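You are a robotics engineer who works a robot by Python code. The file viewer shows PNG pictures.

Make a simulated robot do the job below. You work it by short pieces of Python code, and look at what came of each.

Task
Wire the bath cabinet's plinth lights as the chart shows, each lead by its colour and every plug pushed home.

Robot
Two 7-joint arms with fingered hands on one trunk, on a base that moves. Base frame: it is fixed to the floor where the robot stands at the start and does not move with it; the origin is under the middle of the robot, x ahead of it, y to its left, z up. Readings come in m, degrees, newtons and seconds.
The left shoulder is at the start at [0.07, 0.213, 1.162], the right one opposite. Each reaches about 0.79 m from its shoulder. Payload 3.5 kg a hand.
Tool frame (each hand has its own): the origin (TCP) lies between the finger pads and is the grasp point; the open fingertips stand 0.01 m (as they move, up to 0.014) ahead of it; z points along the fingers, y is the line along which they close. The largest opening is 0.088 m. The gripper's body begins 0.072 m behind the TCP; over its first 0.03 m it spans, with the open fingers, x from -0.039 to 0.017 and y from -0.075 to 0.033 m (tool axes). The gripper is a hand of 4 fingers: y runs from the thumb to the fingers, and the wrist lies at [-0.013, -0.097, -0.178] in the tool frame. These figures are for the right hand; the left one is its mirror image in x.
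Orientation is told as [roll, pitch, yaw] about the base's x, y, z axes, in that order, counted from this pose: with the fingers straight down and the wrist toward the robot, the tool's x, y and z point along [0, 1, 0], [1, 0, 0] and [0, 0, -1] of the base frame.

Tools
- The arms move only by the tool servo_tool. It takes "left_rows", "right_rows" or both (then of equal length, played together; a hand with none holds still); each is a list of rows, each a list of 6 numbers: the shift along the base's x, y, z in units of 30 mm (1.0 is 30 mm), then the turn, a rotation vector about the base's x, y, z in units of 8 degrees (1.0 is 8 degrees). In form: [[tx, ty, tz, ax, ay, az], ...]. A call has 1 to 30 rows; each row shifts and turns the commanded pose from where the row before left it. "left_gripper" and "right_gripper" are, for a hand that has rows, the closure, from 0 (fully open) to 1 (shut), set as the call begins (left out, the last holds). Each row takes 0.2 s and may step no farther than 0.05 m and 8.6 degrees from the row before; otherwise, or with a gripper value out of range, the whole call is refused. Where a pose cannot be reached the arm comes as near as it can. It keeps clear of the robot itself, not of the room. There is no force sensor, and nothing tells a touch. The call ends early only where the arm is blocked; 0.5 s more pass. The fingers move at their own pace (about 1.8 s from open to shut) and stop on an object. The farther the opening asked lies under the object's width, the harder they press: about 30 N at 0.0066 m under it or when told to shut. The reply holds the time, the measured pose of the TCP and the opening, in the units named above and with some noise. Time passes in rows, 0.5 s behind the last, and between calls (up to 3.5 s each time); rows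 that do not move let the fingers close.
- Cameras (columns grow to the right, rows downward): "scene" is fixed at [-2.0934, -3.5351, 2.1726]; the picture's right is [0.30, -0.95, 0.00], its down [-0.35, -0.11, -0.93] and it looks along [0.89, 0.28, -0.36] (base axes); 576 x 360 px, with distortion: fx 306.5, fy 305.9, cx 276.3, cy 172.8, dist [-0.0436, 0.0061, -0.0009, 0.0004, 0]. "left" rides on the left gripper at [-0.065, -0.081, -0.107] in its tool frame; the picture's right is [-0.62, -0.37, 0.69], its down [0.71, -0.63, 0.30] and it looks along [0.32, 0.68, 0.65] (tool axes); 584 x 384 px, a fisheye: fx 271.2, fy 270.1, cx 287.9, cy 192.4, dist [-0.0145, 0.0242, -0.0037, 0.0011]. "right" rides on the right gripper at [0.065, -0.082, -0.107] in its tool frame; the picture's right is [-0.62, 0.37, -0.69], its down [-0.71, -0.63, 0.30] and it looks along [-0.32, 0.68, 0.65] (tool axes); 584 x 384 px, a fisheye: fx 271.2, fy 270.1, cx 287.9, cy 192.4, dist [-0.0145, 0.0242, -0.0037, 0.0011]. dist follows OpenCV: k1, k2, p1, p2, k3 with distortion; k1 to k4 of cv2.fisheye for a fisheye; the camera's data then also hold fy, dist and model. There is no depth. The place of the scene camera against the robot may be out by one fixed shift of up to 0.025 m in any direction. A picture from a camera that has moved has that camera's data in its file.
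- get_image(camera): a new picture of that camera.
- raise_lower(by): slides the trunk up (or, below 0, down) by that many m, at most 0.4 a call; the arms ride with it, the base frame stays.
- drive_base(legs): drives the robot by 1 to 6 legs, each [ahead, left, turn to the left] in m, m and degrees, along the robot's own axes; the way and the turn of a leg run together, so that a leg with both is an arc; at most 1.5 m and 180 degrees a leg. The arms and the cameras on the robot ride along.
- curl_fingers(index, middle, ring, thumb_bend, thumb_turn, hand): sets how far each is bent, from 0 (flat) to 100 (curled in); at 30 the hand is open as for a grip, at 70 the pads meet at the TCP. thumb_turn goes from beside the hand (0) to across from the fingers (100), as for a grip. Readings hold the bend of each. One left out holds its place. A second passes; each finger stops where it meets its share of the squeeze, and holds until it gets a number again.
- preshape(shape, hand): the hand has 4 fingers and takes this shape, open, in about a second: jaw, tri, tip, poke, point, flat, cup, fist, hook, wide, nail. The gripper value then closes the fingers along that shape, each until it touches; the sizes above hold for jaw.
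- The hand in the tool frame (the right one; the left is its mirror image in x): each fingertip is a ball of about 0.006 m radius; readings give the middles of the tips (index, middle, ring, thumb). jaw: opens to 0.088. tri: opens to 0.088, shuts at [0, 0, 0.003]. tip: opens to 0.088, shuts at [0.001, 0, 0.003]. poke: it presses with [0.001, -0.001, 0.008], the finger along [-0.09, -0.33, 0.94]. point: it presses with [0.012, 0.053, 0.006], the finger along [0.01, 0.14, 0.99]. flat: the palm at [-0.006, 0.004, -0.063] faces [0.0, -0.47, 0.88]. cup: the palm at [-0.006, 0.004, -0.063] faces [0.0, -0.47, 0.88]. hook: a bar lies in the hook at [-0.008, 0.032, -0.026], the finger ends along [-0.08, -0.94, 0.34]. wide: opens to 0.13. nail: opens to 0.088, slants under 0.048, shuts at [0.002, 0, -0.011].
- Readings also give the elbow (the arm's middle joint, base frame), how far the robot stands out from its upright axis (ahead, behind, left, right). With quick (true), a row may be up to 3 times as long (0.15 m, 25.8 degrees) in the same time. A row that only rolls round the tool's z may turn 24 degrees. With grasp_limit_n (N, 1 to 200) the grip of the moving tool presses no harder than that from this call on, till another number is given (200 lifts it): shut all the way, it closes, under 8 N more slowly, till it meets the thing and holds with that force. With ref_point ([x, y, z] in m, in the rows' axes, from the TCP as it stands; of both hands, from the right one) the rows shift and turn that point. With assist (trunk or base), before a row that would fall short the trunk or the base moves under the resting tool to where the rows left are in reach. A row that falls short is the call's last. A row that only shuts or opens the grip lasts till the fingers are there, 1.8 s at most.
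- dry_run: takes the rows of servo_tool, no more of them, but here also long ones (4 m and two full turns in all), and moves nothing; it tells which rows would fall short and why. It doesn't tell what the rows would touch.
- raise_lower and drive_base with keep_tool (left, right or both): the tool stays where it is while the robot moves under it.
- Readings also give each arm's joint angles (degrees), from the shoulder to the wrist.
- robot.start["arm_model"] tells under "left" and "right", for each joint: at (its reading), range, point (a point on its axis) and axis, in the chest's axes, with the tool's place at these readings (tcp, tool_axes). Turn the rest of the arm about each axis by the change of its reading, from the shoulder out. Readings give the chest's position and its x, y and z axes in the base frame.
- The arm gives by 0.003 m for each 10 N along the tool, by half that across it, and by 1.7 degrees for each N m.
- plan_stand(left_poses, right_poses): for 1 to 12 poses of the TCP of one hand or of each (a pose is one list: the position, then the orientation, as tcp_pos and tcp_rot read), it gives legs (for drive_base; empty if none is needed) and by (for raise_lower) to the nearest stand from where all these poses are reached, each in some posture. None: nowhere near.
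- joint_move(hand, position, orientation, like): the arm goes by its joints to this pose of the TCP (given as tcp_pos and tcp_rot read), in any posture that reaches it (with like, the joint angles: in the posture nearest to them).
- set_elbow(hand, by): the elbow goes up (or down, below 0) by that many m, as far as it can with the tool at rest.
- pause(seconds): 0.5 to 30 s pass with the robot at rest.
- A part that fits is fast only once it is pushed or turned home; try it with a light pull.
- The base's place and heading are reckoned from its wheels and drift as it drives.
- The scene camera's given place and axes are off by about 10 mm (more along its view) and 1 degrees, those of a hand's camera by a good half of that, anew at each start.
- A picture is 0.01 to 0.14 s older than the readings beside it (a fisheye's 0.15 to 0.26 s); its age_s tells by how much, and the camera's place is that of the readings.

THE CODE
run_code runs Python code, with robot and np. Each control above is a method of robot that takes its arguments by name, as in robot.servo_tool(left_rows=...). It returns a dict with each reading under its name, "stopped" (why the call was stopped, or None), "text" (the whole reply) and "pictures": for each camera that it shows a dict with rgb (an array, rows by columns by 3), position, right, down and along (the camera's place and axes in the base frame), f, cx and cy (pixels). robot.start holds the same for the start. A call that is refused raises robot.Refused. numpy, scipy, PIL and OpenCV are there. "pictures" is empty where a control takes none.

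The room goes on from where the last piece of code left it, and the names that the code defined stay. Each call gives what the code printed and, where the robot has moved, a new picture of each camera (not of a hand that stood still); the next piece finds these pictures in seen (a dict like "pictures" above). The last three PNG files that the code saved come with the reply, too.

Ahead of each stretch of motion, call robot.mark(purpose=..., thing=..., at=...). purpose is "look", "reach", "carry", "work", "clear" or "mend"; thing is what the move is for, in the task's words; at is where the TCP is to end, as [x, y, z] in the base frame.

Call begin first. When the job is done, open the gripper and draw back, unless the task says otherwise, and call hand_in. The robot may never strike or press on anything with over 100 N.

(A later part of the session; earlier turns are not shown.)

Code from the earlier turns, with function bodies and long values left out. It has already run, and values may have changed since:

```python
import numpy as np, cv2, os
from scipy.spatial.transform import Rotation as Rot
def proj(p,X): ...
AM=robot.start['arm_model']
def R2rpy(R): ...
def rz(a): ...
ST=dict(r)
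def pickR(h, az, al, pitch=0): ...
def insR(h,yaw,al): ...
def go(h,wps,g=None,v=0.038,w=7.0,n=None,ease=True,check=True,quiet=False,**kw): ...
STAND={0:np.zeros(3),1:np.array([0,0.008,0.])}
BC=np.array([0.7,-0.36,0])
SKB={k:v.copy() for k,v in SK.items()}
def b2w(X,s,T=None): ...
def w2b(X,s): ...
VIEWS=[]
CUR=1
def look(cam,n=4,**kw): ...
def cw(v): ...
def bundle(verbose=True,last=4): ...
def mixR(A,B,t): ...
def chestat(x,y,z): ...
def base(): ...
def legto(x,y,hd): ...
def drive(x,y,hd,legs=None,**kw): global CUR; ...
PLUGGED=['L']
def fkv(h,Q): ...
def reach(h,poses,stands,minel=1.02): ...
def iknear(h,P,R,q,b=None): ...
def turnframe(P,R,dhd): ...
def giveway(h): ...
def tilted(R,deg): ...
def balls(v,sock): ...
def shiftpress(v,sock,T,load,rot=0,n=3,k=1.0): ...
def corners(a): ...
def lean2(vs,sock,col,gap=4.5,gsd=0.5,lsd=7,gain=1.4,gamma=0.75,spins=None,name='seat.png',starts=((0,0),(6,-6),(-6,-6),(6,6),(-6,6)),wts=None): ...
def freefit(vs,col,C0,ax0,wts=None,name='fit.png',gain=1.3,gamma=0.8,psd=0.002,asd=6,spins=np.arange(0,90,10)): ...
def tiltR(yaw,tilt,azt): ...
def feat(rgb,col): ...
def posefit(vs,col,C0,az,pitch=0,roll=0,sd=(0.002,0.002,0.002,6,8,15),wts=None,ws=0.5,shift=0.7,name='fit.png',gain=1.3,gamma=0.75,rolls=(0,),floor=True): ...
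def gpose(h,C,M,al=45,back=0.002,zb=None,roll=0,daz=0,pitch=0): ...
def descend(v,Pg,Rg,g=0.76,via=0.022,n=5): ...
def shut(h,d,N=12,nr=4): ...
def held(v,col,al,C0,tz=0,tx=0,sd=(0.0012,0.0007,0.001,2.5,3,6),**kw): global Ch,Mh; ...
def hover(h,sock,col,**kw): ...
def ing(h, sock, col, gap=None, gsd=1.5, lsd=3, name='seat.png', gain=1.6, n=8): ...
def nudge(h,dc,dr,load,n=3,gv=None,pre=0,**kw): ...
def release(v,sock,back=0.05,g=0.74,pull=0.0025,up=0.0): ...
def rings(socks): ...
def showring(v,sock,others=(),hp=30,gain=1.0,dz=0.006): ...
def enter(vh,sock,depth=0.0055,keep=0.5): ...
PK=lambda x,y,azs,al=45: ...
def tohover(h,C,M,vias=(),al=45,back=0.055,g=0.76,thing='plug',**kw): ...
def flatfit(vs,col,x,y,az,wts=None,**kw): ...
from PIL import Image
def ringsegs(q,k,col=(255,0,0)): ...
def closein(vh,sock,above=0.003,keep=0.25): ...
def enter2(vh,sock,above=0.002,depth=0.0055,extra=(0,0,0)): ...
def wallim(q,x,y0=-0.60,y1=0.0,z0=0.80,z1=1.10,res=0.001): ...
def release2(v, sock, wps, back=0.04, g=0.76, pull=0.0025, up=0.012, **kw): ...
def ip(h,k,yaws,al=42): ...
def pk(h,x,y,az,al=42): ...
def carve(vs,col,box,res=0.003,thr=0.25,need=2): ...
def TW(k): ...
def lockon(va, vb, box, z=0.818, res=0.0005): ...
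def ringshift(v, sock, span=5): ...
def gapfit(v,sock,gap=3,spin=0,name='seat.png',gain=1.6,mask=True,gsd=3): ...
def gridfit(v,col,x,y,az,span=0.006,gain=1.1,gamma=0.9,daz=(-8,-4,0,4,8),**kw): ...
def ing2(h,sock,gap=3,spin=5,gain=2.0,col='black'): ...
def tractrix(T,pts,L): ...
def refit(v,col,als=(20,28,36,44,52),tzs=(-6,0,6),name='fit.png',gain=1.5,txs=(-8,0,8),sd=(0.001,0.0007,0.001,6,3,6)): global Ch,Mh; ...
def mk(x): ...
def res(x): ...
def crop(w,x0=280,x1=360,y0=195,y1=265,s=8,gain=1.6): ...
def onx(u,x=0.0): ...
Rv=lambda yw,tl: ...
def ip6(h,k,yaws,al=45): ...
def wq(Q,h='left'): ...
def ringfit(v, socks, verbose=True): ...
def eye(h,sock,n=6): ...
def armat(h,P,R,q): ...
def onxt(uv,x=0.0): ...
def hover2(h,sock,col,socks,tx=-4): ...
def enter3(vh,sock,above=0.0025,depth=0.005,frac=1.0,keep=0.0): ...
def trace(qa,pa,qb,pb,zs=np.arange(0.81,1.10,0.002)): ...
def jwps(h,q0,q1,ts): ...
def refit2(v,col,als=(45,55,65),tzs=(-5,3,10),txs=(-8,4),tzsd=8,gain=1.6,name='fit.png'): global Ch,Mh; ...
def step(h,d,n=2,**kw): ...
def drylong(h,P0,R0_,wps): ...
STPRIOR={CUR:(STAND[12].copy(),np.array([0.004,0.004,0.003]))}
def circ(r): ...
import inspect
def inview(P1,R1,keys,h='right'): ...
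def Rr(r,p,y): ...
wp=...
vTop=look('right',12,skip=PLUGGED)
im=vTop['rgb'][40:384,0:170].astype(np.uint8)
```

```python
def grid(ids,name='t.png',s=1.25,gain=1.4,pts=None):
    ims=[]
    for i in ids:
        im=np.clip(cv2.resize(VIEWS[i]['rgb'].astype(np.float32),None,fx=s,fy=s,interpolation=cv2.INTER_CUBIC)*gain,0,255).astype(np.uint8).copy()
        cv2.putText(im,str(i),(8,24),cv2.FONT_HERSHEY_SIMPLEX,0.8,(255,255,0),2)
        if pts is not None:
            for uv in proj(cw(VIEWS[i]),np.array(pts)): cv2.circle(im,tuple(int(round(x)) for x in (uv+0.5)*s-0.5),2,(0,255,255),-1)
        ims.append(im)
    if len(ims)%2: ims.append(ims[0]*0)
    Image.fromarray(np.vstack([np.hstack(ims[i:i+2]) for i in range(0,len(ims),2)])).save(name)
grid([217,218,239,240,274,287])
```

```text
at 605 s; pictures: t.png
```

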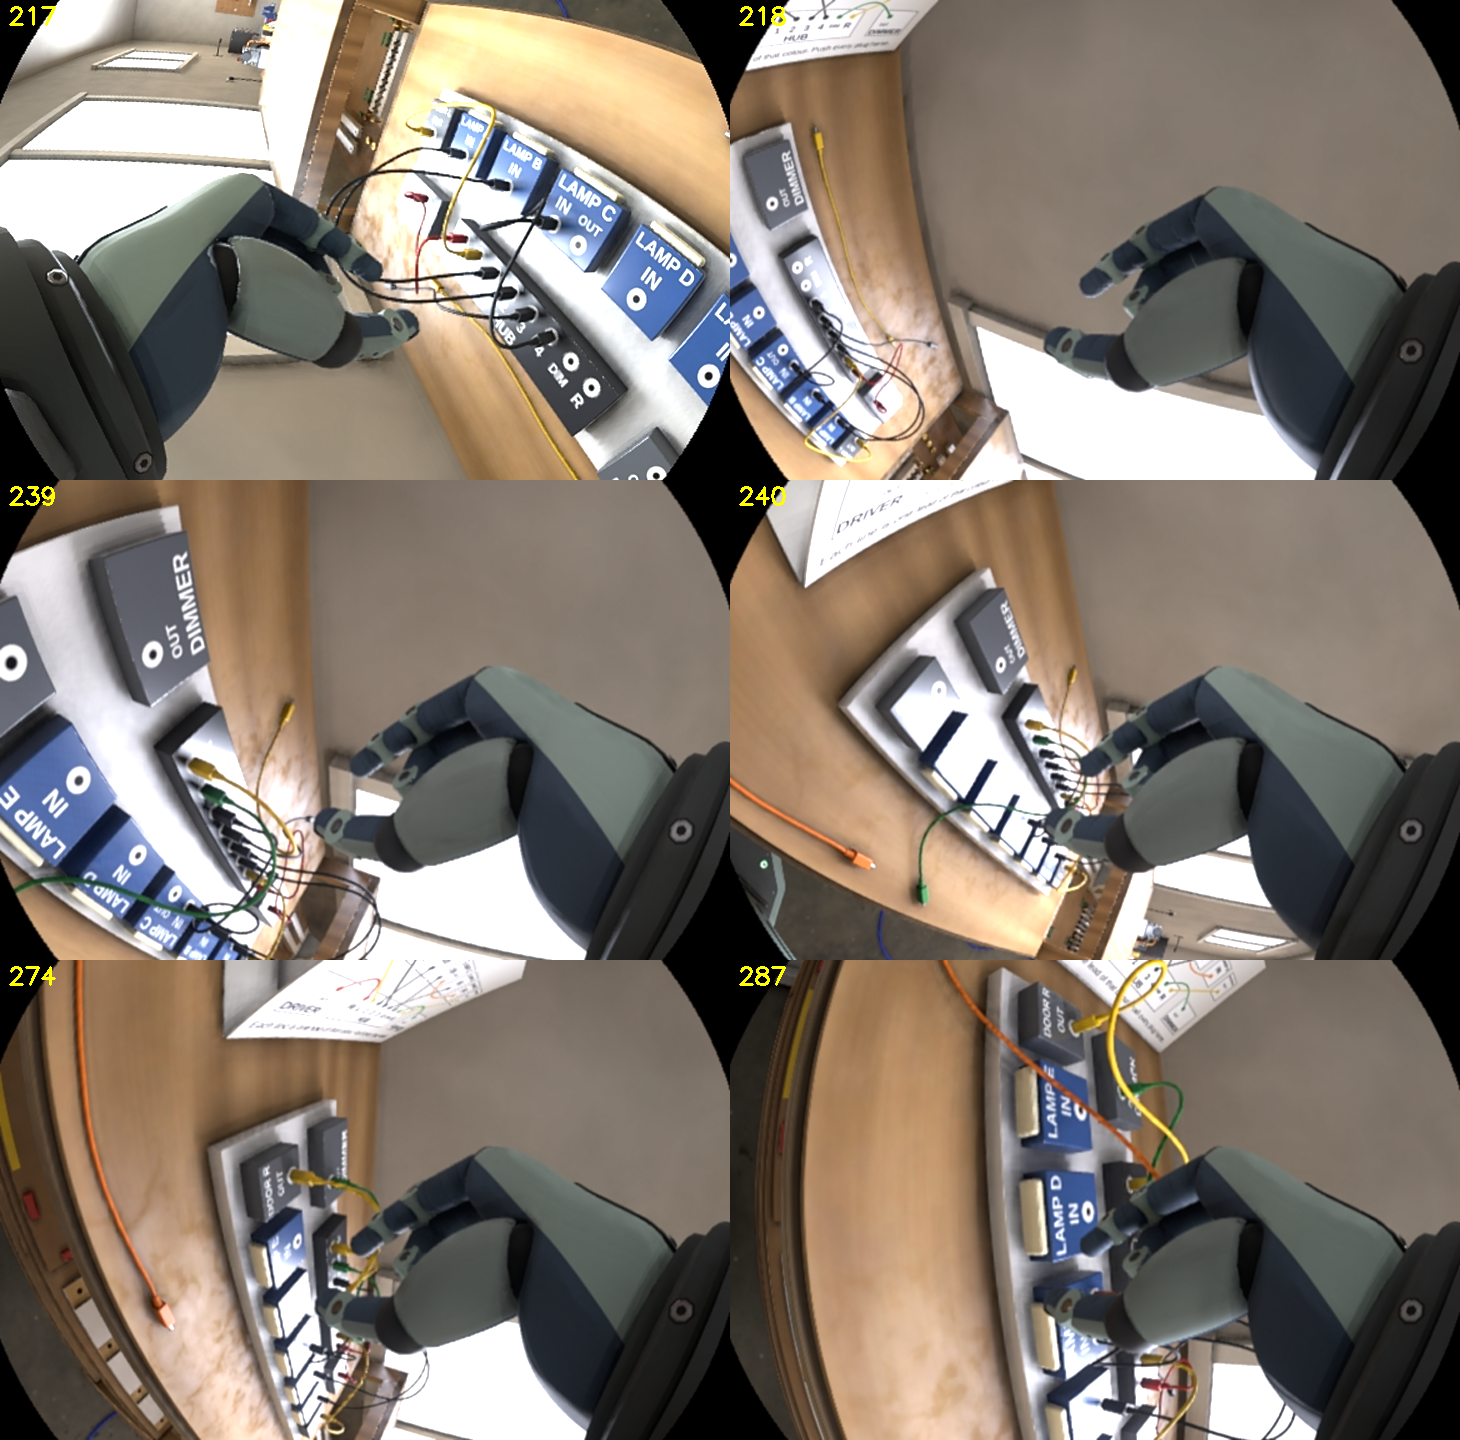

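```python
print(AM['left']['range'])
Tp,azT=TW('T3'); Rg_=pickR('left',azT,41); Pg_=Tp+[0,0,0.003]
poses=[(Pg_,Rg_),(Pg_-Rg_[:,2]*0.03+[0,0,0.03],Rg_)]
stands=[(0.14,y,hd,cz) for y in(-0.2,-0.27,-0.35,-0.45,-0.55,-0.65) for hd in(-110,-89,-70,-50) for cz in(1.09,1.15,1.2)]
sc,Q=reach('left',poses,stands,minel=1.0)
LOOP=np.array([[0.77,-0.44,0.98],[0.79,-0.46,1.03],[0.79,-0.49,1.05],[0.76,-0.52,1.04],[0.72,-0.53,1.0],[0.72,-0.49,1.0],[0.68,-0.55,0.95]])
def armpts(h,q,b):
    p_,r_,pts,_=fkv(h,np.array(q,float)[None]); return pts[0]@rz(-b[2])+chestat(b[0],b[1],b[3])
def segd(P,a,b_):
    t=np.clip((P-a)@(b_-a)/((b_-a)@(b_-a)),0,1); return np.linalg.norm(P-a-t[:,None]*(b_-a),axis=1).min()
for b,s,q in zip(stands,sc,Q):
    if s.min()>3:
        W=armpts('left',q[0],b); print(b,np.round(s),np.round(q[0]),'elbow',np.round(W[3],2),'clr %.3f'%segd(LOOP,W[3],W[5]))
```

```text
[[-66.0, 170.0], [-23.0, 147.0], [-147.0, 147.0], [2.0, 144.0], [-84.0, 84.0], [-115.0, 115.0], [-172.0, 172.0]]
(0.14, -0.27, -110, 1.09) [27. 36.] [119.  76. -51.  47.   6.  -5.  90.] elbow [ 0.58 -0.55  1.1 ] clr 0.057
(0.14, -0.27, -110, 1.15) [13. 36.] [ 59.  76.  -4.  33.   3.  -8. 102.] elbow [ 0.58 -0.55  1.09] clr 0.053
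(0.14, -0.27, -89, 1.09) [23. 40.] [102.  57.  -3.  43.  29.  -2.  68.] elbow [ 0.61 -0.49  1.1 ] clr 0.030
(0.14, -0.27, -89, 1.15) [ 8. 33.] [78. 54.  7. 28. 25. -8. 76.] elbow [ 0.6  -0.5   1.09] clr 0.028
(0.14, -0.35, -110, 1.09) [39. 50.] [ 99.  72. -64.  59. -15.   8. 113.] elbow [ 0.57 -0.65  1.09] clr 0.094
(0.14, -0.35, -110, 1.15) [30. 45.] [ 74.  78. -29.  50.  -6.   7. 108.] elbow [ 0.58 -0.62  1.11] clr 0.086
(0.14, -0.35, -110, 1.2) [16. 38.] [ 29.  75.  16.  36.  -3.   3. 111.] elbow [ 0.58 -0.6   1.11] clr 0.077
(0.14, -0.35, -89, 1.09) [44. 35.] [124.  60. -28.  64.  21.   9.  71.] elbow [ 0.62 -0.53  1.14] clr 0.060
(0.14, -0.35, -89, 1.15) [35. 45.] [101.  62. -13.  55.  19.   9.  76.] elbow [ 0.62 -0.54  1.15] clr 0.065
(0.14, -0.35, -89, 1.2) [23. 43.] [78. 60.  1. 43. 17.  6. 82.] elbow [ 0.62 -0.55  1.14] clr 0.064
(0.14, -0.35, -70, 1.09) [30. 45.] [102.  39.   1.  50.  30.   2.  68.] elbow [ 0.62 -0.49  1.11] clr 0.036
(0.14, -0.35, -70, 1.15) [17. 38.] [ 58.  55. 114.  37.  27.  41. -10.] elbow [ 0.64 -0.42  1.06] clr 0.017
(0.14, -0.45, -110, 1.09) [44. 47.] [ 81.  78. -60.  64. -25.  22. 116.] elbow [ 0.59 -0.72  1.07] clr 0.118
(0.14, -0.45, -110, 1.15) [37. 48.] [ 28.  92.  26.  57. -10.  16.  91.] elbow [ 0.61 -0.67  1.13] clr 0.105
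(0.14, -0.45, -110, 1.2) [26. 43.] [107. 104. -27.  46.  -1.  12.  67.] elbow [ 0.61 -0.62  1.15] clr 0.090
(0.14, -0.45, -89, 1.09) [41. 32.] [129.  58. -55.  76.   1.  16.  81.] elbow [ 0.62 -0.62  1.16] clr 0.095
(0.14, -0.45, -89, 1.15) [49. 47.] [106.  61. -40.  69.   1.  18.  89.] elbow [ 0.63 -0.64  1.16] clr 0.099
(0.14, -0.45, -89, 1.2) [39. 54.] [ 86.  63. -22.  59.   3.  17.  92.] elbow [ 0.63 -0.63  1.16] clr 0.098
(0.14, -0.45, -70, 1.09) [51. 36.] [119.  49. -12.  71.  23.  15.  64.] elbow [ 0.64 -0.53  1.16] clr 0.055
(0.14, -0.45, -70, 1.15) [43. 47.] [103.  51.  -2.  63.  21.  16.  66.] elbow [ 0.65 -0.54  1.17] clr 0.059
(0.14, -0.45, -70, 1.2) [32. 50.] [88. 49.  5. 52. 19. 15. 69.] elbow [ 0.64 -0.55  1.16] clr 0.064
(0.14, -0.45, -50, 1.09) [28. 43.] [100.  23.   6.  48.  28.   2.  65.] elbow [ 0.61 -0.5   1.11] clr 0.037
(0.14, -0.45, -50, 1.15) [17. 37.] [ 63.  39. 113.  37.  21.  42. -23.] elbow [ 0.62 -0.43  1.05] clr 0.011
(0.14, -0.55, -110, 1.09) [39. 42.] [  9.  75. -12.  61. -31.  39. 133.] elbow [ 0.6  -0.77  1.02] clr 0.133
(0.14, -0.55, -110, 1.15) [33. 40.] [ -1.  69.   2.  53. -21.  35. 139.] elbow [ 0.59 -0.75  1.04] clr 0.128
(0.14, -0.55, -110, 1.2) [22. 38.] [100. 124.   1.  42.  -7.   9.  38.] elbow [ 0.61 -0.62  1.14] clr 0.091
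(0.14, -0.55, -89, 1.09) [55. 27.] [115.  60. -70.  79. -21.  25.  91.] elbow [ 0.63 -0.72  1.13] clr 0.123
(0.14, -0.55, -89, 1.15) [51. 60.] [ 82.  59. -52.  71. -18.  30. 109.] elbow [ 0.63 -0.74  1.11] clr 0.126
(0.14, -0.55, -89, 1.2) [43. 56.] [59. 96. 40. 63.  0. 23. 44.] elbow [ 0.65 -0.59  1.19] clr 0.081
(0.14, -0.55, -70, 1.09) [51. 43.] [61. 96. 93. 79. 31. 34. 10.] elbow [ 0.65 -0.44  1.09] clr 0.026
(0.14, -0.55, -70, 1.15) [53. 48.] [114.  57. -22.  73.   7.  23.  64.] elbow [ 0.66 -0.59  1.19] clr 0.082
(0.14, -0.55, -70, 1.2) [44. 54.] [ 96.  56. -12.  64.   6.  23.  71.] elbow [ 0.66 -0.61  1.19] clr 0.089
(0.14, -0.55, -50, 1.09) [48. 47.] [111.  34.  -3.  68.  19.  13.  62.] elbow [ 0.63 -0.54  1.15] clr 0.062
(0.14, -0.55, -50, 1.15) [39. 53.] [99. 36.  6. 59. 18. 16. 60.] elbow [ 0.64 -0.54  1.16] clr 0.061
(0.14, -0.55, -50, 1.2) [28. 47.] [ 54.  53. 106.  48.  17.  35. -14.] elbow [ 0.63 -0.45  1.09] clr 0.018
(0.14, -0.65, -110, 1.09) [27. 33.] [ 117.  109. -109.   47.  -35.   35.  115.] elbow [ 0.61 -0.77  1.04] clr 0.134
(0.14, -0.65, -110, 1.15) [15. 29.] [117. 116. -93.  35. -28.  26. 107.] elbow [ 0.61 -0.74  1.08] clr 0.126
(0.14, -0.65, -89, 1.09) [48. 40.] [ 84.  68. -67.  72. -36.  38. 103.] elbow [ 0.64 -0.79  1.07] clr 0.138
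(0.14, -0.65, -89, 1.15) [46. 47.] [ 54.  63. -45.  66. -25.  42. 122.] elbow [ 0.63 -0.79  1.07] clr 0.137
(0.14, -0.65, -89, 1.2) [38. 48.] [ 85. 102.   3.  58. -14.  19.  44.] elbow [ 0.65 -0.64  1.18] clr 0.102
(0.14, -0.65, -70, 1.09) [40. 31.] [ 54. 107.  86.  82.  18.  25.  10.] elbow [ 0.62 -0.49  1.12] clr 0.041
(0.14, -0.65, -70, 1.15) [55. 40.] [111.  58. -42.  75. -12.  26.  71.] elbow [ 0.66 -0.68  1.18] clr 0.114
(0.14, -0.65, -70, 1.2) [46. 58.] [121.  87.  -9.  66.   0.  24.  27.] elbow [ 0.65 -0.56  1.18] clr 0.070
(0.14, -0.65, -50, 1.09) [55. 46.] [115.  70.  29.  75.  25.  26.  17.] elbow [ 0.63 -0.48  1.12] clr 0.035
(0.14, -0.65, -50, 1.15) [48. 58.] [106.  47.  -5.  68.   7.  20.  53.] elbow [ 0.65 -0.58  1.18] clr 0.077
(0.14, -0.65, -50, 1.2) [39. 54.] [92. 46.  2. 59.  5. 20. 56.] elbow [ 0.65 -0.59  1.18] clr 0.081
at 605 s; pictures: none, as the robot has not moved
```

```python
print([ (i,np.round(cw(VIEWS[i])['position'],2)) for i in range(286,305)])
def cropv(i,box,s,gain=1.5):
    x0,y0,x1,y1=box; im=np.clip(cv2.resize(VIEWS[i]['rgb'][y0:y1,x0:x1].astype(np.float32),None,fx=s,fy=s,interpolation=cv2.INTER_CUBIC)*gain,0,255).astype(np.uint8).copy()
    for x in range((x0//10+1)*10,x1,10): cv2.line(im,(int((x-x0+.5)*s),0),(int((x-x0+.5)*s),6),(255,255,0)); (x%20==0) and cv2.putText(im,str(x),(int((x-x0)*s)-10,18),cv2.FONT_HERSHEY_SIMPLEX,0.4,(255,255,0))
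    for y in range((y0//10+1)*10,y1,10): cv2.line(im,(0,int((y-y0+.5)*s)),(6,int((y-y0+.5)*s)),(255,255,0)); (y%20==0) and cv2.putText(im,str(y),(8,int((y-y0+.5)*s)+4),cv2.FONT_HERSHEY_SIMPLEX,0.4,(255,255,0))
    return im
a=cropv(304,(0,90,140,290),5); b_=cropv(303,(200,184,360,384),5)
Image.fromarray(np.hstack([a,b_])).save('t.png')
```

```text
[(286, array([-0.08,  0.05,  1.41])), (287, array([ 0.41, -0.28,  1.02])), (288, array([-0.08,  0.05,  1.41])), (289, array([ 0.47, -0.12,  0.99])), (290, array([ 0.46, -0.11,  0.94])), (291, array([ 0.46, -0.11,  0.94])), (292, array([ 0.51, -0.2 ,  0.91])), (293, array([ 0.51, -0.21,  0.91])), (294, array([ 0.51, -0.21,  0.91])), (295, array([ 0.51, -0.2 ,  0.9 ])), (296, array([ 0.51, -0.2 ,  0.91])), (297, array([ 0.51, -0.2 ,  0.9 ])), (298, array([ 0.51, -0.2 ,  0.9 ])), (299, array([ 0.51, -0.21,  0.9 ])), (300, array([ 0.51, -0.21,  0.89])), (301, array([ 0.51, -0.21,  0.89])), (302, array([ 0.51, -0.21,  0.89])), (303, array([ 0.35, -0.17,  0.93])), (304, array([ 0.47, -0.07,  1.28]))]
at 605 s; pictures: t.png
```

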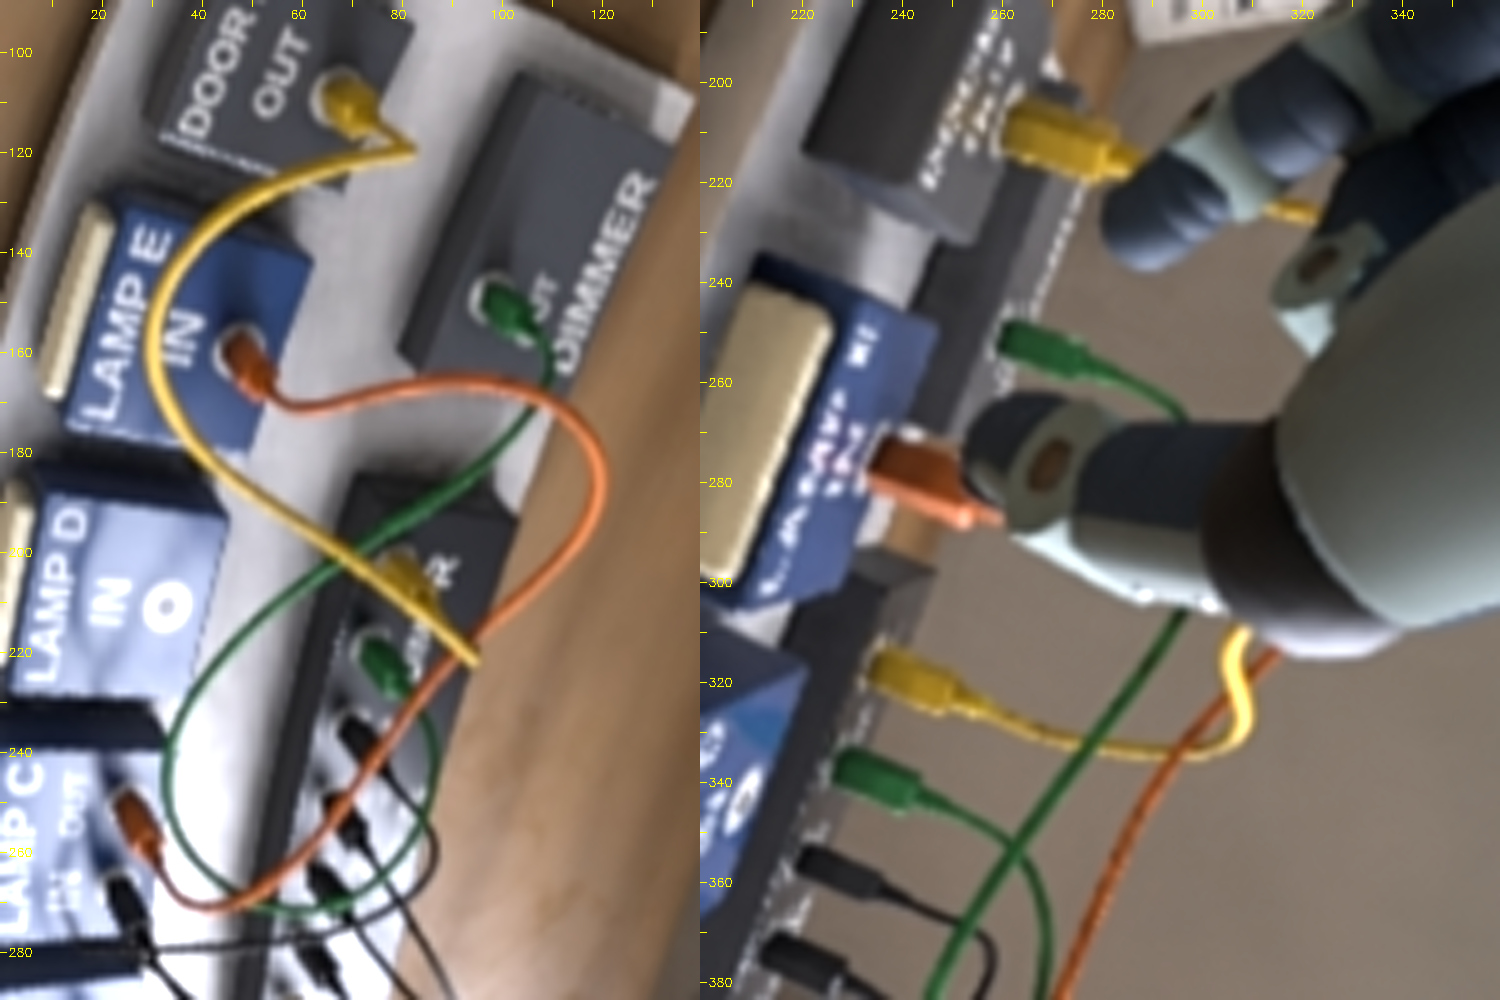

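```python
qa,qb=cw(VIEWS[304]),cw(VIEWS[303])
G304=[(110,162),(105,173),(95,183),(80,194),(65,205),(50,217),(39,229),(33,243),(35,257),(44,268),(58,272),(72,268),(82,257),(86,244),(83,232)]
O304=[(60,171),(75,169),(90,166),(105,168),(116,175),(120,186),(116,197),(106,208),(94,219),(83,231),(73,246),(63,259),(52,268),(42,271),(34,268)]
Y304=[(83,120),(65,123),(50,129),(38,138),(31,152),(31,166),(37,178),(50,190),(65,200),(80,210),(95,222)]
print('green'); trace(qb,[(298,306),(285,322),(275,336),(263,353),(254,368),(246,383)],qa,G304[:9],zs=np.arange(0.88,1.08,0.001))
print('green leg'); trace(qb,[(255,348),(264,358),(268,370),(268,383)],qa,G304[9:],zs=np.arange(0.88,1.08,0.001))
print('orange'); trace(qb,[(317,314),(303,325),(294,337),(286,351),(279,368),(273,383)],qa,O304[4:],zs=np.arange(0.88,1.1,0.001))
print('yellow'); trace(qb,[(300,334),(308,331),(307,320),(308,310)],qa,Y304[5:],zs=np.arange(0.88,1.08,0.001))
```

```text
green
(298, 306) [ 0.701 -0.204  0.938] 2.0
(285, 322) [ 0.72  -0.233  0.93 ] 15.9
(275, 336) [ 0.653 -0.241  0.926] 8.8
(263, 353) [ 0.649 -0.264  0.921] 4.8
(254, 368) [ 0.653 -0.286  0.918] 1.7
(246, 383) [ 0.638 -0.301  0.917] 4.9
green leg
(255, 348) [ 0.745 -0.29   0.904] 0.3
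(264, 358) [ 0.759 -0.304  0.921] 4.9
(268, 370) [ 0.624 -0.271  0.933] 44.4
(268, 383) [ 0.714 -0.323  0.94 ] 5.1
orange
(317, 314) [ 0.733 -0.209  0.967] 2.2
(303, 325) [ 0.725 -0.229  0.954] 1.3
(294, 337) [ 0.731 -0.251  0.949] 4.6
(286, 351) [ 0.701 -0.266  0.945] 6.0
(279, 368) [ 0.698 -0.29   0.945] 3.2
(273, 383) [ 0.685 -0.308  0.945] 4.7
yellow
(300, 334) [ 0.713 -0.24   0.954] 2.0
(308, 331) [ 0.698 -0.23   0.961] 1.1
(307, 320) [ 0.655 -0.212  0.952] 0.9
(308, 310) [ 0.618 -0.197  0.947] 0.5
at 605 s; pictures: none, as the robot has not moved
```

```python
Sd=b2w(SKB['D'],CUR)
ins=[(Sd+[0,0,0.025],insR('left',yw,41)) for yw in(-45,-60,-75,-90,-105,-120)]
stands=[(x,y,hd,cz) for x in(0.14,0.06) for y in(0.05,-0.05,-0.15,-0.25,-0.35,-0.45,-0.55,-0.65) for hd in(-110,-89,-70,-50,-30) for cz in(1.15,1.27)]
sc,Q=reach('left',poses[:1]+ins,stands,minel=1.0)
for b,s,q in zip(stands,sc,Q):
    if s[1:].max()>12 and (s[0]>5 or (b[0]==0.14 and b[3]==1.27)): print(b,np.round(s).astype(int))
```

```text
(0.14, 0.05, -110, 1.27) [-1 36 31 28 28 20 14]
(0.14, 0.05, -89, 1.27) [-1 28 26 32 29 30 20]
(0.14, 0.05, -70, 1.27) [-1 14 24 36 38 37 27]
(0.14, 0.05, -50, 1.27) [-1 28 34 44 46 49 39]
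(0.14, 0.05, -30, 1.27) [-1 -1 12 21 29 29 29]
(0.14, -0.05, -110, 1.27) [-1 24 22 21 14  7  9]
(0.14, -0.05, -89, 1.27) [-1 28 23 20 21 13  7]
(0.14, -0.05, -70, 1.27) [-1 13 21 27 25 13 13]
(0.14, -0.05, -50, 1.27) [-1 15 26 41 35 37 26]
(0.14, -0.05, -30, 1.27) [-1 26 34 41 37 40 32]
(0.14, -0.15, -110, 1.27) [-1 19 20 12  7  9 10]
(0.14, -0.15, -89, 1.27) [-1 18 16 15  6 -1 -1]
(0.14, -0.15, -70, 1.27) [-1 14 18 18 18  8  4]
(0.14, -0.15, -50, 1.27) [-1 13 25 27 18  9 12]
(0.14, -0.15, -30, 1.27) [-1 21 32 39 37 36 27]
(0.14, -0.25, -110, 1.27) [-1 22 14 -1  4  4 -1]
(0.14, -0.25, -89, 1.27) [-1 15 13  4 -1 -1  4]
(0.14, -0.25, -70, 1.27) [-1 14 14 11 -1 -1 -1]
(0.14, -0.25, -50, 1.27) [-1 16 19 18 16  5  4]
(0.14, -0.25, -30, 1.27) [-1 21 30 29 19 20 14]
(0.14, -0.35, -110, 1.27) [-1 20  8  4 -1  4 -1]
(0.14, -0.35, -89, 1.27) [-1 16  5  5  8  9  7]
(0.14, -0.35, -70, 1.27) [-1 14  9 -1 -1 -1  4]
(0.14, -0.35, -50, 1.27) [-1 16 16 11 -1 -1  5]
(0.14, -0.35, -30, 1.27) [-1 25 22  8  9  6 14]
(0.14, -0.45, -110, 1.27) [-1 18  7  4  4 -1 -1]
(0.14, -0.45, -89, 1.27) [17 13 -1  4  4 -1 -1]
(0.14, -0.45, -70, 1.27) [ 4 13  4  7  9  9  8]
(0.14, -0.45, -50, 1.27) [-1 17 10 -1  5  5  8]
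(0.14, -0.45, -30, 1.27) [-1 21 20 12  4 10  9]
(0.14, -0.55, -110, 1.27) [-1 23 14 10 -1 -1 -1]
(0.14, -0.55, -89, 1.27) [24 13  4  4 -1 -1 -1]
(0.14, -0.55, -70, 1.27) [25 12 12 11  9  5 -1]
(0.14, -0.55, -50, 1.15) [39  6 12 12 14 14  5]
(0.14, -0.55, -50, 1.27) [-1 15  7  7  8 10 15]
(0.14, -0.55, -30, 1.27) [-1 24 15  6 12 11 31]
(0.14, -0.65, -89, 1.27) [16 20 12 11 -1 -1 -1]
(0.14, -0.65, -70, 1.27) [28 12  8 -1 -1 -1 -1]
(0.14, -0.65, -50, 1.15) [48 15 12 17 13  5 10]
(0.14, -0.65, -50, 1.27) [17 16 15 14 11 14 10]
(0.14, -0.65, -30, 1.15) [23 16 24 23 23 23 27]
(0.14, -0.65, -30, 1.27) [-1 22 21 19 21 19 27]
(0.06, -0.55, -89, 1.15) [ 9 12  6 -1 -1 -1 -1]
(0.06, -0.55, -70, 1.15) [14 17 14  5  9 10  7]
(0.06, -0.65, -70, 1.15) [17 13 13  6 -1  3 -1]
at 605 s; pictures: none, as the robot has not moved
```

```python
seenb={}
for w in VIEWS:
    p=w['p']; 
    if w['stand'] not in seenb: seenb[w['stand']]=[k for k in p.keys()]
print(seenb[max(seenb)])
print({k:np.round(v*[1000,1000,57.3],1).tolist() for k,v in STAND.items()})
print([ (k,ST[k]) for k in ST if 'stands' in k or 'elbow' in k or 'chest' in k])
```

```text
['position', 'right', 'down', 'along', 'f', 'cx', 'cy', 'fy', 'dist', 'model', 'age_s', 'spread']
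{0: [0.0, 0.0, 0.0], 1: [-2.2, 8.3, -0.0], 2: [-6.3, 18.5, 1.0], 3: [-2.4, -12.0, -2.1], 4: [-2.4, -2.6, -1.1], 5: [-2.8, -7.4, -1.6], 6: [-2.2, -12.9, -2.2], 7: [0.0, 0.0, 0.0], 8: [-1.4, 26.4, 2.3], 9: [1.5, 35.6, 2.8], 10: [1.9, 39.2, 3.4], 11: [1.6, 35.4, 3.3], 12: [-3.7, -23.9, -3.1], 13: [-3.0, -23.3, -3.1]}
[('left_elbow', [-0.3535, -0.071, 1.4446]), ('right_elbow', [0.2501, -0.2034, 1.5399]), ('stands out', [0.476, 0.265, 0.52, 0.502]), ('chest position', [0.0293, -0.3318, 1.2732]), ('chest axes', [[0.2982, 0.9545, -0.0023], [-0.9545, 0.2982, -0.0005], [0.0002, 0.0024, 1.0]])]
at 605 s; pictures: none, as the robot has not moved
```

```python
sc_=robot.get_image(camera='scene')['pictures']['scene']
im=sc_['rgb'][130:270,40:270]; s=6
o=np.clip(cv2.resize(im.astype(np.float32),None,fx=s,fy=s,interpolation=cv2.INTER_CUBIC)*2.0,0,255).astype(np.uint8).copy()
for x in np.arange(0.2,0.7,0.1):
    for y in np.arange(-1.4,0.3,0.1):
        uv=proj(sc_,np.array([x,y,0.0])); c=(255,0,0) if abs(x-0.4)<0.01 else (0,255,255)
        if abs(y+0.8)<0.01: c=(0,255,0)
        cv2.circle(o,(int((uv[0]-40+.5)*s),int((uv[1]-130+.5)*s)),2,c,-1)
for t in np.linspace(0,6.28,40):
    uv=proj(sc_,np.array([0.028+0.265*np.cos(t),-0.334+0.265*np.sin(t),0.02])); cv2.circle(o,(int((uv[0]-40+.5)*s),int((uv[1]-130+.5)*s)),1,(255,255,0),-1)
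Image.fromarray(o).save('t.png')
```

```text
at 605 s; pictures: t.png
```

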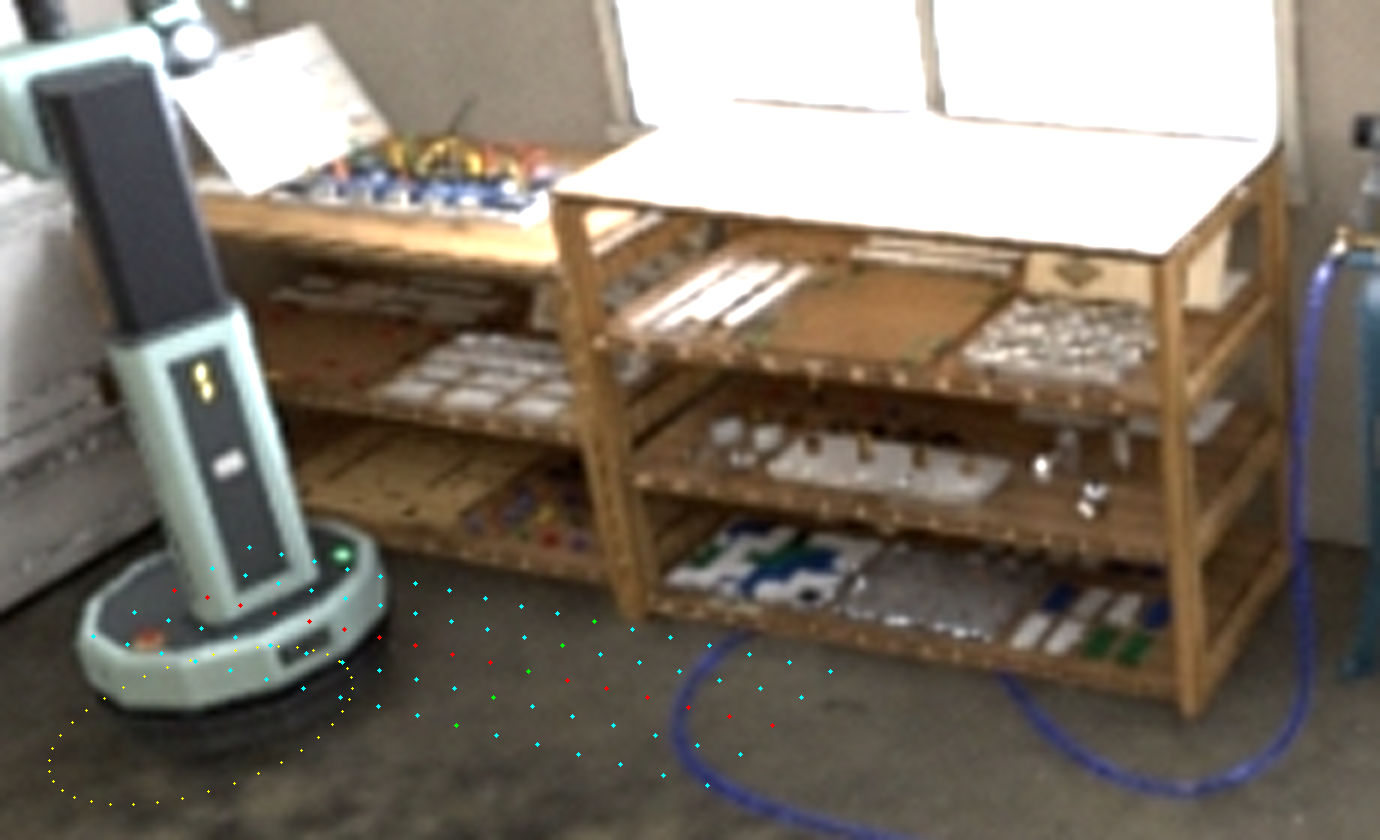

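```python
def follow(h,wps,q0,b,n=6,cent=0.25):
    rg=np.array(AM[h]['range']); mid=rg.mean(1); q=np.array(q0,float); out=[]; P0,R0_=wps[0]; worst=99; emax=0
    for P1,R1_ in wps[1:]:
        for t in np.linspace(0,1,n+1)[1:]:
            P_=np.array(P0)*(1-t)+np.array(P1)*t; R_=mixR(R0_,R1_,t)
            u=(q-mid)/(rg[:,1]-rg[:,0])*2
            q,e=iknear(h,P_,R_,q-cent*20*u**3,b); emax=max(emax,e)
        mg=np.minimum(q-rg[:,0],rg[:,1]-q); out.append((q.copy(),e,mg.min())); P0,R0_=P1,R1_
    return out,emax
def carrywps(yw):
    Ri=insR('left',yw,41)
    pts=[(Pg_,0),((0.98,-0.62,0.85),0),((0.96,-0.50,0.93),0.15),((0.88,-0.38,1.06),0.45),((0.72,-0.31,1.10),0.8),((0.59,-0.31,1.02),1),((0.59,-0.31,0.90),1),(Sd+[0,0,0.033],1),(Sd+[0,0,0.015],1)]
    return [(np.array(p),mixR(Rg_,Ri,t)) for p,t in pts]
print(np.degrees(Rot.from_matrix(insR('left',-60,41)@Rg_.T).as_rotvec()))
import time; t0=time.time()
for b in [(0.14,-0.65,-30,1.15),(0.14,-0.6,-35,1.15),(0.14,-0.6,-45,1.15),(0.14,-0.55,-50,1.15),(0.14,-0.6,-40,1.2),(0.14,-0.55,-40,1.12),(0.14,-0.55,-70,1.2)]:
    sc,Q=reach('left',poses[:1],[b],minel=1.0)
    q0=np.array([105,45,-3,62,12,18,58.]); q0,e=iknear('left',Pg_,Rg_,q0,b)
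    out,em=follow('left',carrywps(-60),q0,b,n=4)
    print(b,'pick',np.round(q0),'%.3f'%e,'emax %.3f'%em,[int(o[2]) for o in out],'end',np.round(out[-1][0]),'elbow',np.round(armpts('left',out[-1][0],b)[3],2))
print(time.time()-t0)
```

```text
[ 98.4111 -17.4521 -76.5004]
(0.14, -0.65, -30, 1.15) pick [90. 20.  9. 43. 13.  6. 55.] 0.000 emax 0.004 [46, 48, 18, 4, 3, 3, 10, 9] end [ 154.   62.  -80.  117.  -75.   17. -142.] elbow [ 0.49 -0.29  1.25]
(0.14, -0.6, -35, 1.15) pick [91. 21. 10. 45. 17.  7. 57.] 0.000 emax 0.031 [47, 45, 14, 3, 3, 3, 7, 5] end [ 157.   63.  -85.  125.  -79.   21. -150.] elbow [ 0.52 -0.26  1.25]
(0.14, -0.6, -45, 1.15) pick [99. 34.  4. 60. 14. 16. 59.] 0.000 emax 0.043 [60, 35, 13, 3, 3, 3, 3, 3] end [ 167.   64. -107.  122.  -81.   19. -143.] elbow [ 0.55 -0.31  1.25]
(0.14, -0.55, -50, 1.15) pick [99. 35.  4. 59. 18. 15. 61.] 0.000 emax 0.057 [61, 33, 10, 3, 3, 3, 3, 3] end [ 167.   63. -108.  129.  -81.   23. -145.] elbow [ 0.57 -0.3   1.26]
(0.14, -0.6, -40, 1.2) pick [83. 26. 10. 41. 14. 10. 59.] 0.000 emax 0.032 [51, 50, 23, 10, 3, 3, 3, 3] end [ 167.   76.  -98.  116.  -81.   22. -152.] elbow [ 0.53 -0.26  1.24]
(0.14, -0.55, -40, 1.12) pick [97. 22.  9. 50. 22.  7. 59.] 0.000 emax 0.056 [49, 38, 6, 3, 3, 3, 3, 3] end [ 165.   59.  -95.  136.  -81.   22. -156.] elbow [ 0.53 -0.24  1.24]
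(0.14, -0.55, -70, 1.2) pick [97. 61. -5. 64.  8. 23. 62.] 0.000 emax 0.100 [57, 40, 4, 3, 3, 3, 3, 3] end [ 167.   79. -128.  115.  -81.   37. -120.] elbow [ 0.64 -0.43  1.24]
16.82868218421936
at 605 s; pictures: none, as the robot has not moved
```

```python
def sim2(b1,b2,yw):
    q0,e=iknear('left',Pg_,Rg_,np.array([100,55,-15,62,8,18,70.]),b1); W=armpts('left',q0,b1)
    Pl=np.array([0.955,-0.62,0.93]); out,em=follow('left',[(Pg_,Rg_),(Pl,Rg_)],q0,b1,n=3); q1=out[-1][0]
    A=rz(b2[2]-b1[2]); P2=A@(Pl-[b1[0],b1[1],b1[3]])+[b2[0],b2[1],b2[3]]; R2=A@Rg_; Ri=insR('left',yw,41)
    pts=[(P2,0),((0.86,-0.26,1.08),0.35),((0.72,-0.30,1.10),0.75),((0.59,-0.31,1.02),1),((0.59,-0.31,0.90),1),(Sd+[0,0,0.033],1),(Sd+[0,0,0.015],1)]
    out,em=follow('left',[(np.array(p),mixR(R2,Ri,t)) for p,t in pts],q1,b2,n=4)
    print(b1,b2,yw,'pick',np.round(q0),'%.3f'%e,'clr %.3f'%segd(LOOP,W[3],W[5]),'P2',np.round(P2,2),'emax %.3f'%em,[int(o[2]) for o in out],'end',np.round(out[-1][0]),'elbow',np.round(armpts('left',out[-1][0],b2)[3],2))
for b1,b2 in [((0.14,-0.47,-89,1.2),(0.13,-0.05,-89,1.27)),((0.14,-0.47,-89,1.2),(0.13,0.03,-89,1.27)),((0.14,-0.52,-75,1.2),(0.13,-0.05,-75,1.27)),((0.14,-0.52,-75,1.2),(0.08,-0.05,-75,1.27)),((0.14,-0.52,-75,1.2),(0.12,-0.15,-55,1.27)),((0.14,-0.52,-75,1.2),(0.03,-0.1,-75,1.27))]:
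    for yw in(-60,-75): sim2(b1,b2,yw)
```

```text
(0.14, -0.47, -89, 1.2) (0.13, -0.05, -89, 1.27) -60 pick [ 96.  74. -15.  61.   6.  20.  72.] 0.000 clr 0.088 P2 [ 0.94 -0.2   1.  ] emax 0.016 [33, 7, 3, 8, 20, 21] end [ 85.  14.  -9. 117.  62.  43.  42.] elbow [ 0.43 -0.39  1.22]
(0.14, -0.47, -89, 1.2) (0.13, -0.05, -89, 1.27) -75 pick [ 96.  74. -15.  61.   6.  20.  72.] 0.000 clr 0.088 P2 [ 0.94 -0.2   1.  ] emax 0.041 [31, 4, 3, 3, 8, 5] end [ -18.  -18. -132.  122.   -9.   39.  118.] elbow [ 0.28 -0.05  0.99]
(0.14, -0.47, -89, 1.2) (0.13, 0.03, -89, 1.27) -60 pick [ 96.  74. -15.  61.   6.  20.  72.] 0.000 clr 0.088 P2 [ 0.94 -0.12  1.  ] emax 0.000 [41, 11, 3, 9, 21, 23] end [ 89.   0. -20. 108.  42.  28.  32.] elbow [ 0.37 -0.33  1.24]
(0.14, -0.47, -89, 1.2) (0.13, 0.03, -89, 1.27) -75 pick [ 96.  74. -15.  61.   6.  20.  72.] 0.000 clr 0.088 P2 [ 0.94 -0.12  1.  ] emax 0.000 [38, 13, 3, 8, 21, 23] end [ 84.   1. -22. 112.  45.  47.  33.] elbow [ 0.37 -0.32  1.21]
(0.14, -0.52, -75, 1.2) (0.13, -0.05, -75, 1.27) -60 pick [ 96.  59. -13.  64.   7.  22.  73.] 0.000 clr 0.088 P2 [ 0.94 -0.15  1.  ] emax 0.000 [36, 9, 3, 6, 17, 19] end [ 90.  -4.  -9. 111.  56.  35.  32.] elbow [ 0.42 -0.35  1.24]
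(0.14, -0.52, -75, 1.2) (0.13, -0.05, -75, 1.27) -75 pick [ 96.  59. -13.  64.   7.  22.  73.] 0.000 clr 0.088 P2 [ 0.94 -0.15  1.  ] emax 0.005 [33, 9, 3, 4, 18, 18] end [ 87.   3.  -7. 114.  65.  56.  30.] elbow [ 0.45 -0.34  1.23]
(0.14, -0.52, -75, 1.2) (0.08, -0.05, -75, 1.27) -60 pick [ 96.  59. -13.  64.   7.  22.  73.] 0.000 clr 0.088 P2 [ 0.89 -0.15  1.  ] emax 0.000 [42, 14, 3, 8, 21, 23] end [ 90.   0. -17. 106.  44.  37.  23.] elbow [ 0.39 -0.34  1.24]
(0.14, -0.52, -75, 1.2) (0.08, -0.05, -75, 1.27) -75 pick [ 96.  59. -13.  64.   7.  22.  73.] 0.000 clr 0.088 P2 [ 0.89 -0.15  1.  ] emax 0.000 [43, 16, 3, 8, 19, 22] end [ 86.  -0. -22. 110.  42.  56.  21.] elbow [ 0.39 -0.34  1.22]
(0.14, -0.52, -75, 1.2) (0.12, -0.15, -55, 1.27) -60 pick [ 96.  59. -13.  64.   7.  22.  73.] 0.000 clr 0.088 P2 [0.92 0.03 1.  ] emax 0.000 [29, 5, 3, 3, 14, 15] end [ 91.  -8.   1. 111.  65.  46.  24.] elbow [ 0.47 -0.34  1.25]
(0.14, -0.52, -75, 1.2) (0.12, -0.15, -55, 1.27) -75 pick [ 96.  59. -13.  64.   7.  22.  73.] 0.000 clr 0.088 P2 [0.92 0.03 1.  ] emax 0.051 [30, 8, 3, 3, 12, 14] end [ 87.  -8.  -6. 114.  66.  63.  26.] elbow [ 0.47 -0.34  1.23]
(0.14, -0.52, -75, 1.2) (0.03, -0.1, -75, 1.27) -60 pick [ 96.  59. -13.  64.   7.  22.  73.] 0.000 clr 0.088 P2 [ 0.84 -0.2   1.  ] emax 0.000 [44, 22, 3, 9, 22, 24] end [ 84.   2. -30. 106.  32.  44.  25.] elbow [ 0.36 -0.38  1.21]
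(0.14, -0.52, -75, 1.2) (0.03, -0.1, -75, 1.27) -75 pick [ 96.  59. -13.  64.   7.  22.  73.] 0.000 clr 0.088 P2 [ 0.84 -0.2   1.  ] emax 0.000 [45, 23, 3, 13, 21, 23] end [ 77.   1. -37. 108.  32.  61.  27.] elbow [ 0.35 -0.38  1.18]
at 605 s; pictures: none, as the robot has not moved
```

```python
for b in [(0.14,y,hd,cz) for y in(-0.52,-0.57) for hd in(-75,-82,-89) for cz in(1.22,1.273)]:
    q0,e=iknear('left',Pg_,Rg_,np.array([100,55,-15,62,8,18,70.]),b); W=armpts('left',q0,b)
    print(b,np.round(q0),'%.4f'%e,'sh-wr %.3f'%np.linalg.norm(W[1]-W[5]),'elbow',np.round(W[3],2),'clr %.3f'%segd(LOOP,W[3],W[5]))
b=(0.14,-0.55,-82,1.273)
Ph_=Pg_-Rg_[:,2]*0.03+[0,0,0.03]; q1,e=iknear('left',Ph_,Rg_,np.array([100,55,-15,62,8,18,70.]),b); q0=np.array(ST['left_joint angles'],float); print(q0,q1)
A=rz(-b[2]); c_=chestat(b[0],b[1],b[3]); t=np.linspace(0,1,7)[:,None]; p,r_,pts,_=fkv('left',q0*(1-t)+q1*t)
for i in range(7): print('  tcp',np.round(p[i]@A+c_,3),'rpy',np.round(R2rpy(A.T@r_[i])),'wrist',np.round(pts[i,5]@A+c_,2),'elbow',np.round(pts[i,3]@A+c_,2))
print(legto(0.14,-0.55,-82))
```

```text
(0.14, -0.52, -75, 1.22) [87. 59. -7. 59.  7. 21. 75.] 0.0000 sh-wr 0.540 elbow [ 0.65 -0.61  1.18] clr 0.089
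(0.14, -0.52, -75, 1.273) [64. 55.  6. 43.  7. 17. 81.] 0.0000 sh-wr 0.569 elbow [ 0.64 -0.61  1.17] clr 0.089
(0.14, -0.52, -82, 1.22) [86. 68. -9. 60.  3. 22. 74.] 0.0000 sh-wr 0.539 elbow [ 0.65 -0.62  1.18] clr 0.094
(0.14, -0.52, -82, 1.273) [57. 62.  9. 44.  4. 18. 85.] 0.0000 sh-wr 0.568 elbow [ 0.64 -0.63  1.17] clr 0.096
(0.14, -0.52, -89, 1.22) [81. 81. -0. 58.  1. 22. 67.] 0.0000 sh-wr 0.542 elbow [ 0.65 -0.62  1.18] clr 0.094
(0.14, -0.52, -89, 1.273) [42. 67. 18. 42.  0. 18. 89.] 0.0000 sh-wr 0.571 elbow [ 0.63 -0.64  1.16] clr 0.101
(0.14, -0.57, -75, 1.22) [ 89.  64. -11.  62.   1.  24.  72.] 0.0000 sh-wr 0.535 elbow [ 0.66 -0.63  1.19] clr 0.098
(0.14, -0.57, -75, 1.273) [63. 59.  5. 47.  2. 21. 80.] 0.0000 sh-wr 0.564 elbow [ 0.64 -0.63  1.18] clr 0.099
(0.14, -0.57, -82, 1.22) [ 87.  74. -10.  61.  -3.  25.  68.] 0.0000 sh-wr 0.536 elbow [ 0.66 -0.64  1.19] clr 0.100
(0.14, -0.57, -82, 1.273) [52. 66. 11. 46. -2. 22. 83.] 0.0000 sh-wr 0.565 elbow [ 0.64 -0.65  1.17] clr 0.105
(0.14, -0.57, -89, 1.22) [110.  93. -20.  58.  -4.  22.  51.] 0.0000 sh-wr 0.542 elbow [ 0.65 -0.61  1.19] clr 0.091
(0.14, -0.57, -89, 1.273) [33. 68. 19. 42. -5. 21. 94.] 0.0000 sh-wr 0.571 elbow [ 0.63 -0.67  1.16] clr 0.109
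[163.2  56.   56.2 114.1  69.3 -25.1 -49.4] [ 92.9515  73.6351 -15.0041  65.8724  -1.938   27.4188  68.187 ]
  tcp [ 0.448 -0.94   1.302] rpy [  -0.   -0. -103.] wrist [ 0.48 -0.85  1.48] elbow [ 0.6  -0.62  1.45]
  tcp [ 0.497 -1.001  1.214] rpy [-18.   6. -77.] wrist [ 0.55 -0.91  1.39] elbow [ 0.62 -0.65  1.41]
  tcp [ 0.576 -1.025  1.1  ] rpy [-27.  16. -49.] wrist [ 0.61 -0.93  1.27] elbow [ 0.63 -0.67  1.37]
  tcp [ 0.678 -0.99   0.98 ] rpy [-26.  21. -19.] wrist [ 0.67 -0.89  1.16] elbow [ 0.64 -0.67  1.33]
  tcp [ 0.788 -0.895  0.886] rpy [-25.  18.   9.] wrist [ 0.73 -0.82  1.06] elbow [ 0.65 -0.66  1.3 ]
  tcp [ 0.89  -0.761  0.848] rpy [-30.   9.  29.] wrist [ 0.78 -0.71  1.01] elbow [ 0.66 -0.65  1.27]
  tcp [ 0.97  -0.629  0.874] rpy [-41.   0.  40.] wrist [ 0.81 -0.59  1.  ] elbow [ 0.66 -0.62  1.25]
[0.17855821195561777, -0.2842252739264463, -154.5]
at 605 s; pictures: none, as the robot has not moved
```

```python
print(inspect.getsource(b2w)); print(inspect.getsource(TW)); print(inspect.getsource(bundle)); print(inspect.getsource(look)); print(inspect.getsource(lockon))
print('base at stand 10 in bench frame',w2b(np.array([0.143,-0.27,0]),10),' stand 11',w2b(np.array([0.123,-0.058,0]),11),' now',w2b(np.array([0.028,-0.334,0]),13))
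for y in(-0.5,-0.55): print(y,w2b(np.array([0.155,y,0]),10))
print('T3 in stand 10',b2w(w2b(TW('T3')[0],13),10),'D',b2w(SKB['D'],10))
print(STPRIOR)
```

```text
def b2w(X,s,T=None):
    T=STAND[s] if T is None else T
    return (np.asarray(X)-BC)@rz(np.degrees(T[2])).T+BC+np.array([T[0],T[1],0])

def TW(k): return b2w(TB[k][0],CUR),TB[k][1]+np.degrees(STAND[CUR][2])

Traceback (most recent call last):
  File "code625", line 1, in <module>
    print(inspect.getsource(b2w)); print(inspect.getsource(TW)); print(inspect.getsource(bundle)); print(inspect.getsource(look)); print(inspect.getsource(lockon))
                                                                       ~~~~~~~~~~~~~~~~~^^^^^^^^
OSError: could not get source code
at 605 s; pictures: none, as the robot has not moved
```

```python
print('base at stand 10 in bench frame',w2b(np.array([0.143,-0.27,0]),10),' stand 11',w2b(np.array([0.123,-0.058,0]),11),' now',w2b(np.array([0.028,-0.334,0]),13))
for y in(-0.5,-0.55): print(y,w2b(np.array([0.155,y,0]),10))
print('T3 in stand 10',b2w(w2b(TW('T3')[0],13),10),'D',b2w(SKB['D'],10))
print(STPRIOR, BC)
```

```text
(verbose=True, last=4)
base at stand 10 in bench frame [ 0.1451 -0.2763  0.    ]  stand 11 [ 0.138  -0.0601  0.    ]  now [ 0.0293 -0.3473  0.    ]
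-0.5 [ 0.1435 -0.5066  0.    ]
-0.55 [ 0.1406 -0.5565  0.    ]
T3 in stand 10 [ 1.0149 -0.548   0.8182] D [ 0.6542 -0.2263  0.8581]
{13: (array([-0.0031, -0.0233, -0.0545]), array([0.0004, 0.0004, 0.001 ]))} [ 0.7  -0.36  0.  ]
at 605 s; pictures: none, as the robot has not moved
```

```python
def legfrom(b,x,y,hd):
    th=np.radians(hd-b[2]); d=(rz(-b[2])@np.array([x-b[0],y-b[1],0]))[:2]
    V=np.eye(2) if abs(th)<1e-4 else np.array([[np.sin(th),-(1-np.cos(th))],[1-np.cos(th),np.sin(th)]])/th
    return [*map(float,np.linalg.solve(V,d)),float(hd-b[2])]
def arc(b,leg,n=6):
    out=[]
    for t in np.linspace(0,1,n+1)[1:]:
        th=np.radians(leg[2]*t); V=np.eye(2) if abs(th)<1e-4 else np.array([[np.sin(th),-(1-np.cos(th))],[1-np.cos(th),np.sin(th)]])/th
        d=V@np.array(leg[:2])*t; out.append([*(np.array(b[:2])+(rz(b[2])@[*d,0])[:2]),b[2]+leg[2]*t])
    return np.array(out)
b0=base(); m=(0.08,-0.44,-2); e_=(0.152,-0.55,-77)
legs=[legfrom(b0,*m),legfrom(m,*e_)]; print(legs); print(np.round(arc(b0,legs[0]),3)); print(np.round(arc(m,legs[1]),3))
```

```text
[[-0.020113428179446405, -0.12467483431997725, -74.5], [0.13495647441573594, -0.04201728426949809, -75.0]]
[[ 0.046 -0.346 60.083]
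 [ 0.061 -0.361 47.667]
 [ 0.072 -0.378 35.25 ]
 [ 0.079 -0.398 22.833]
 [ 0.082 -0.419 10.417]
 [ 0.08  -0.44  -2.   ]]
[[  0.101  -0.45  -14.5  ]
 [  0.12   -0.465 -27.   ]
 [  0.135  -0.483 -39.5  ]
 [  0.145  -0.504 -52.   ]
 [  0.151  -0.527 -64.5  ]
 [  0.152  -0.55  -77.   ]]
at 605 s; pictures: none, as the robot has not moved
```

```python
robot.mark(purpose='reach',thing='free plug of the black lead from hub 3',at=[1.01,-0.555,0.82])
r=drive(0,0,0,legs=legs)
STAND[CUR]=np.array([0.001,0.034,np.radians(2.9)])
print(CUR)
```

```text
stopped None
left_tcp_pos [0.5324, -0.8753, 1.2987]
left_tcp_rot [-0.2, -0.2, -92.2]
right_tcp_pos [-0.1695, -1.0777, 1.2506]
right_tcp_rot [-50.0, 8.3, -95.6]
robot x, y, heading [0.1532, -0.5439, -71.0]
chest position [0.1592, -0.5471, 1.2726]
14
at 612 s; pictures: scene, right, left
```

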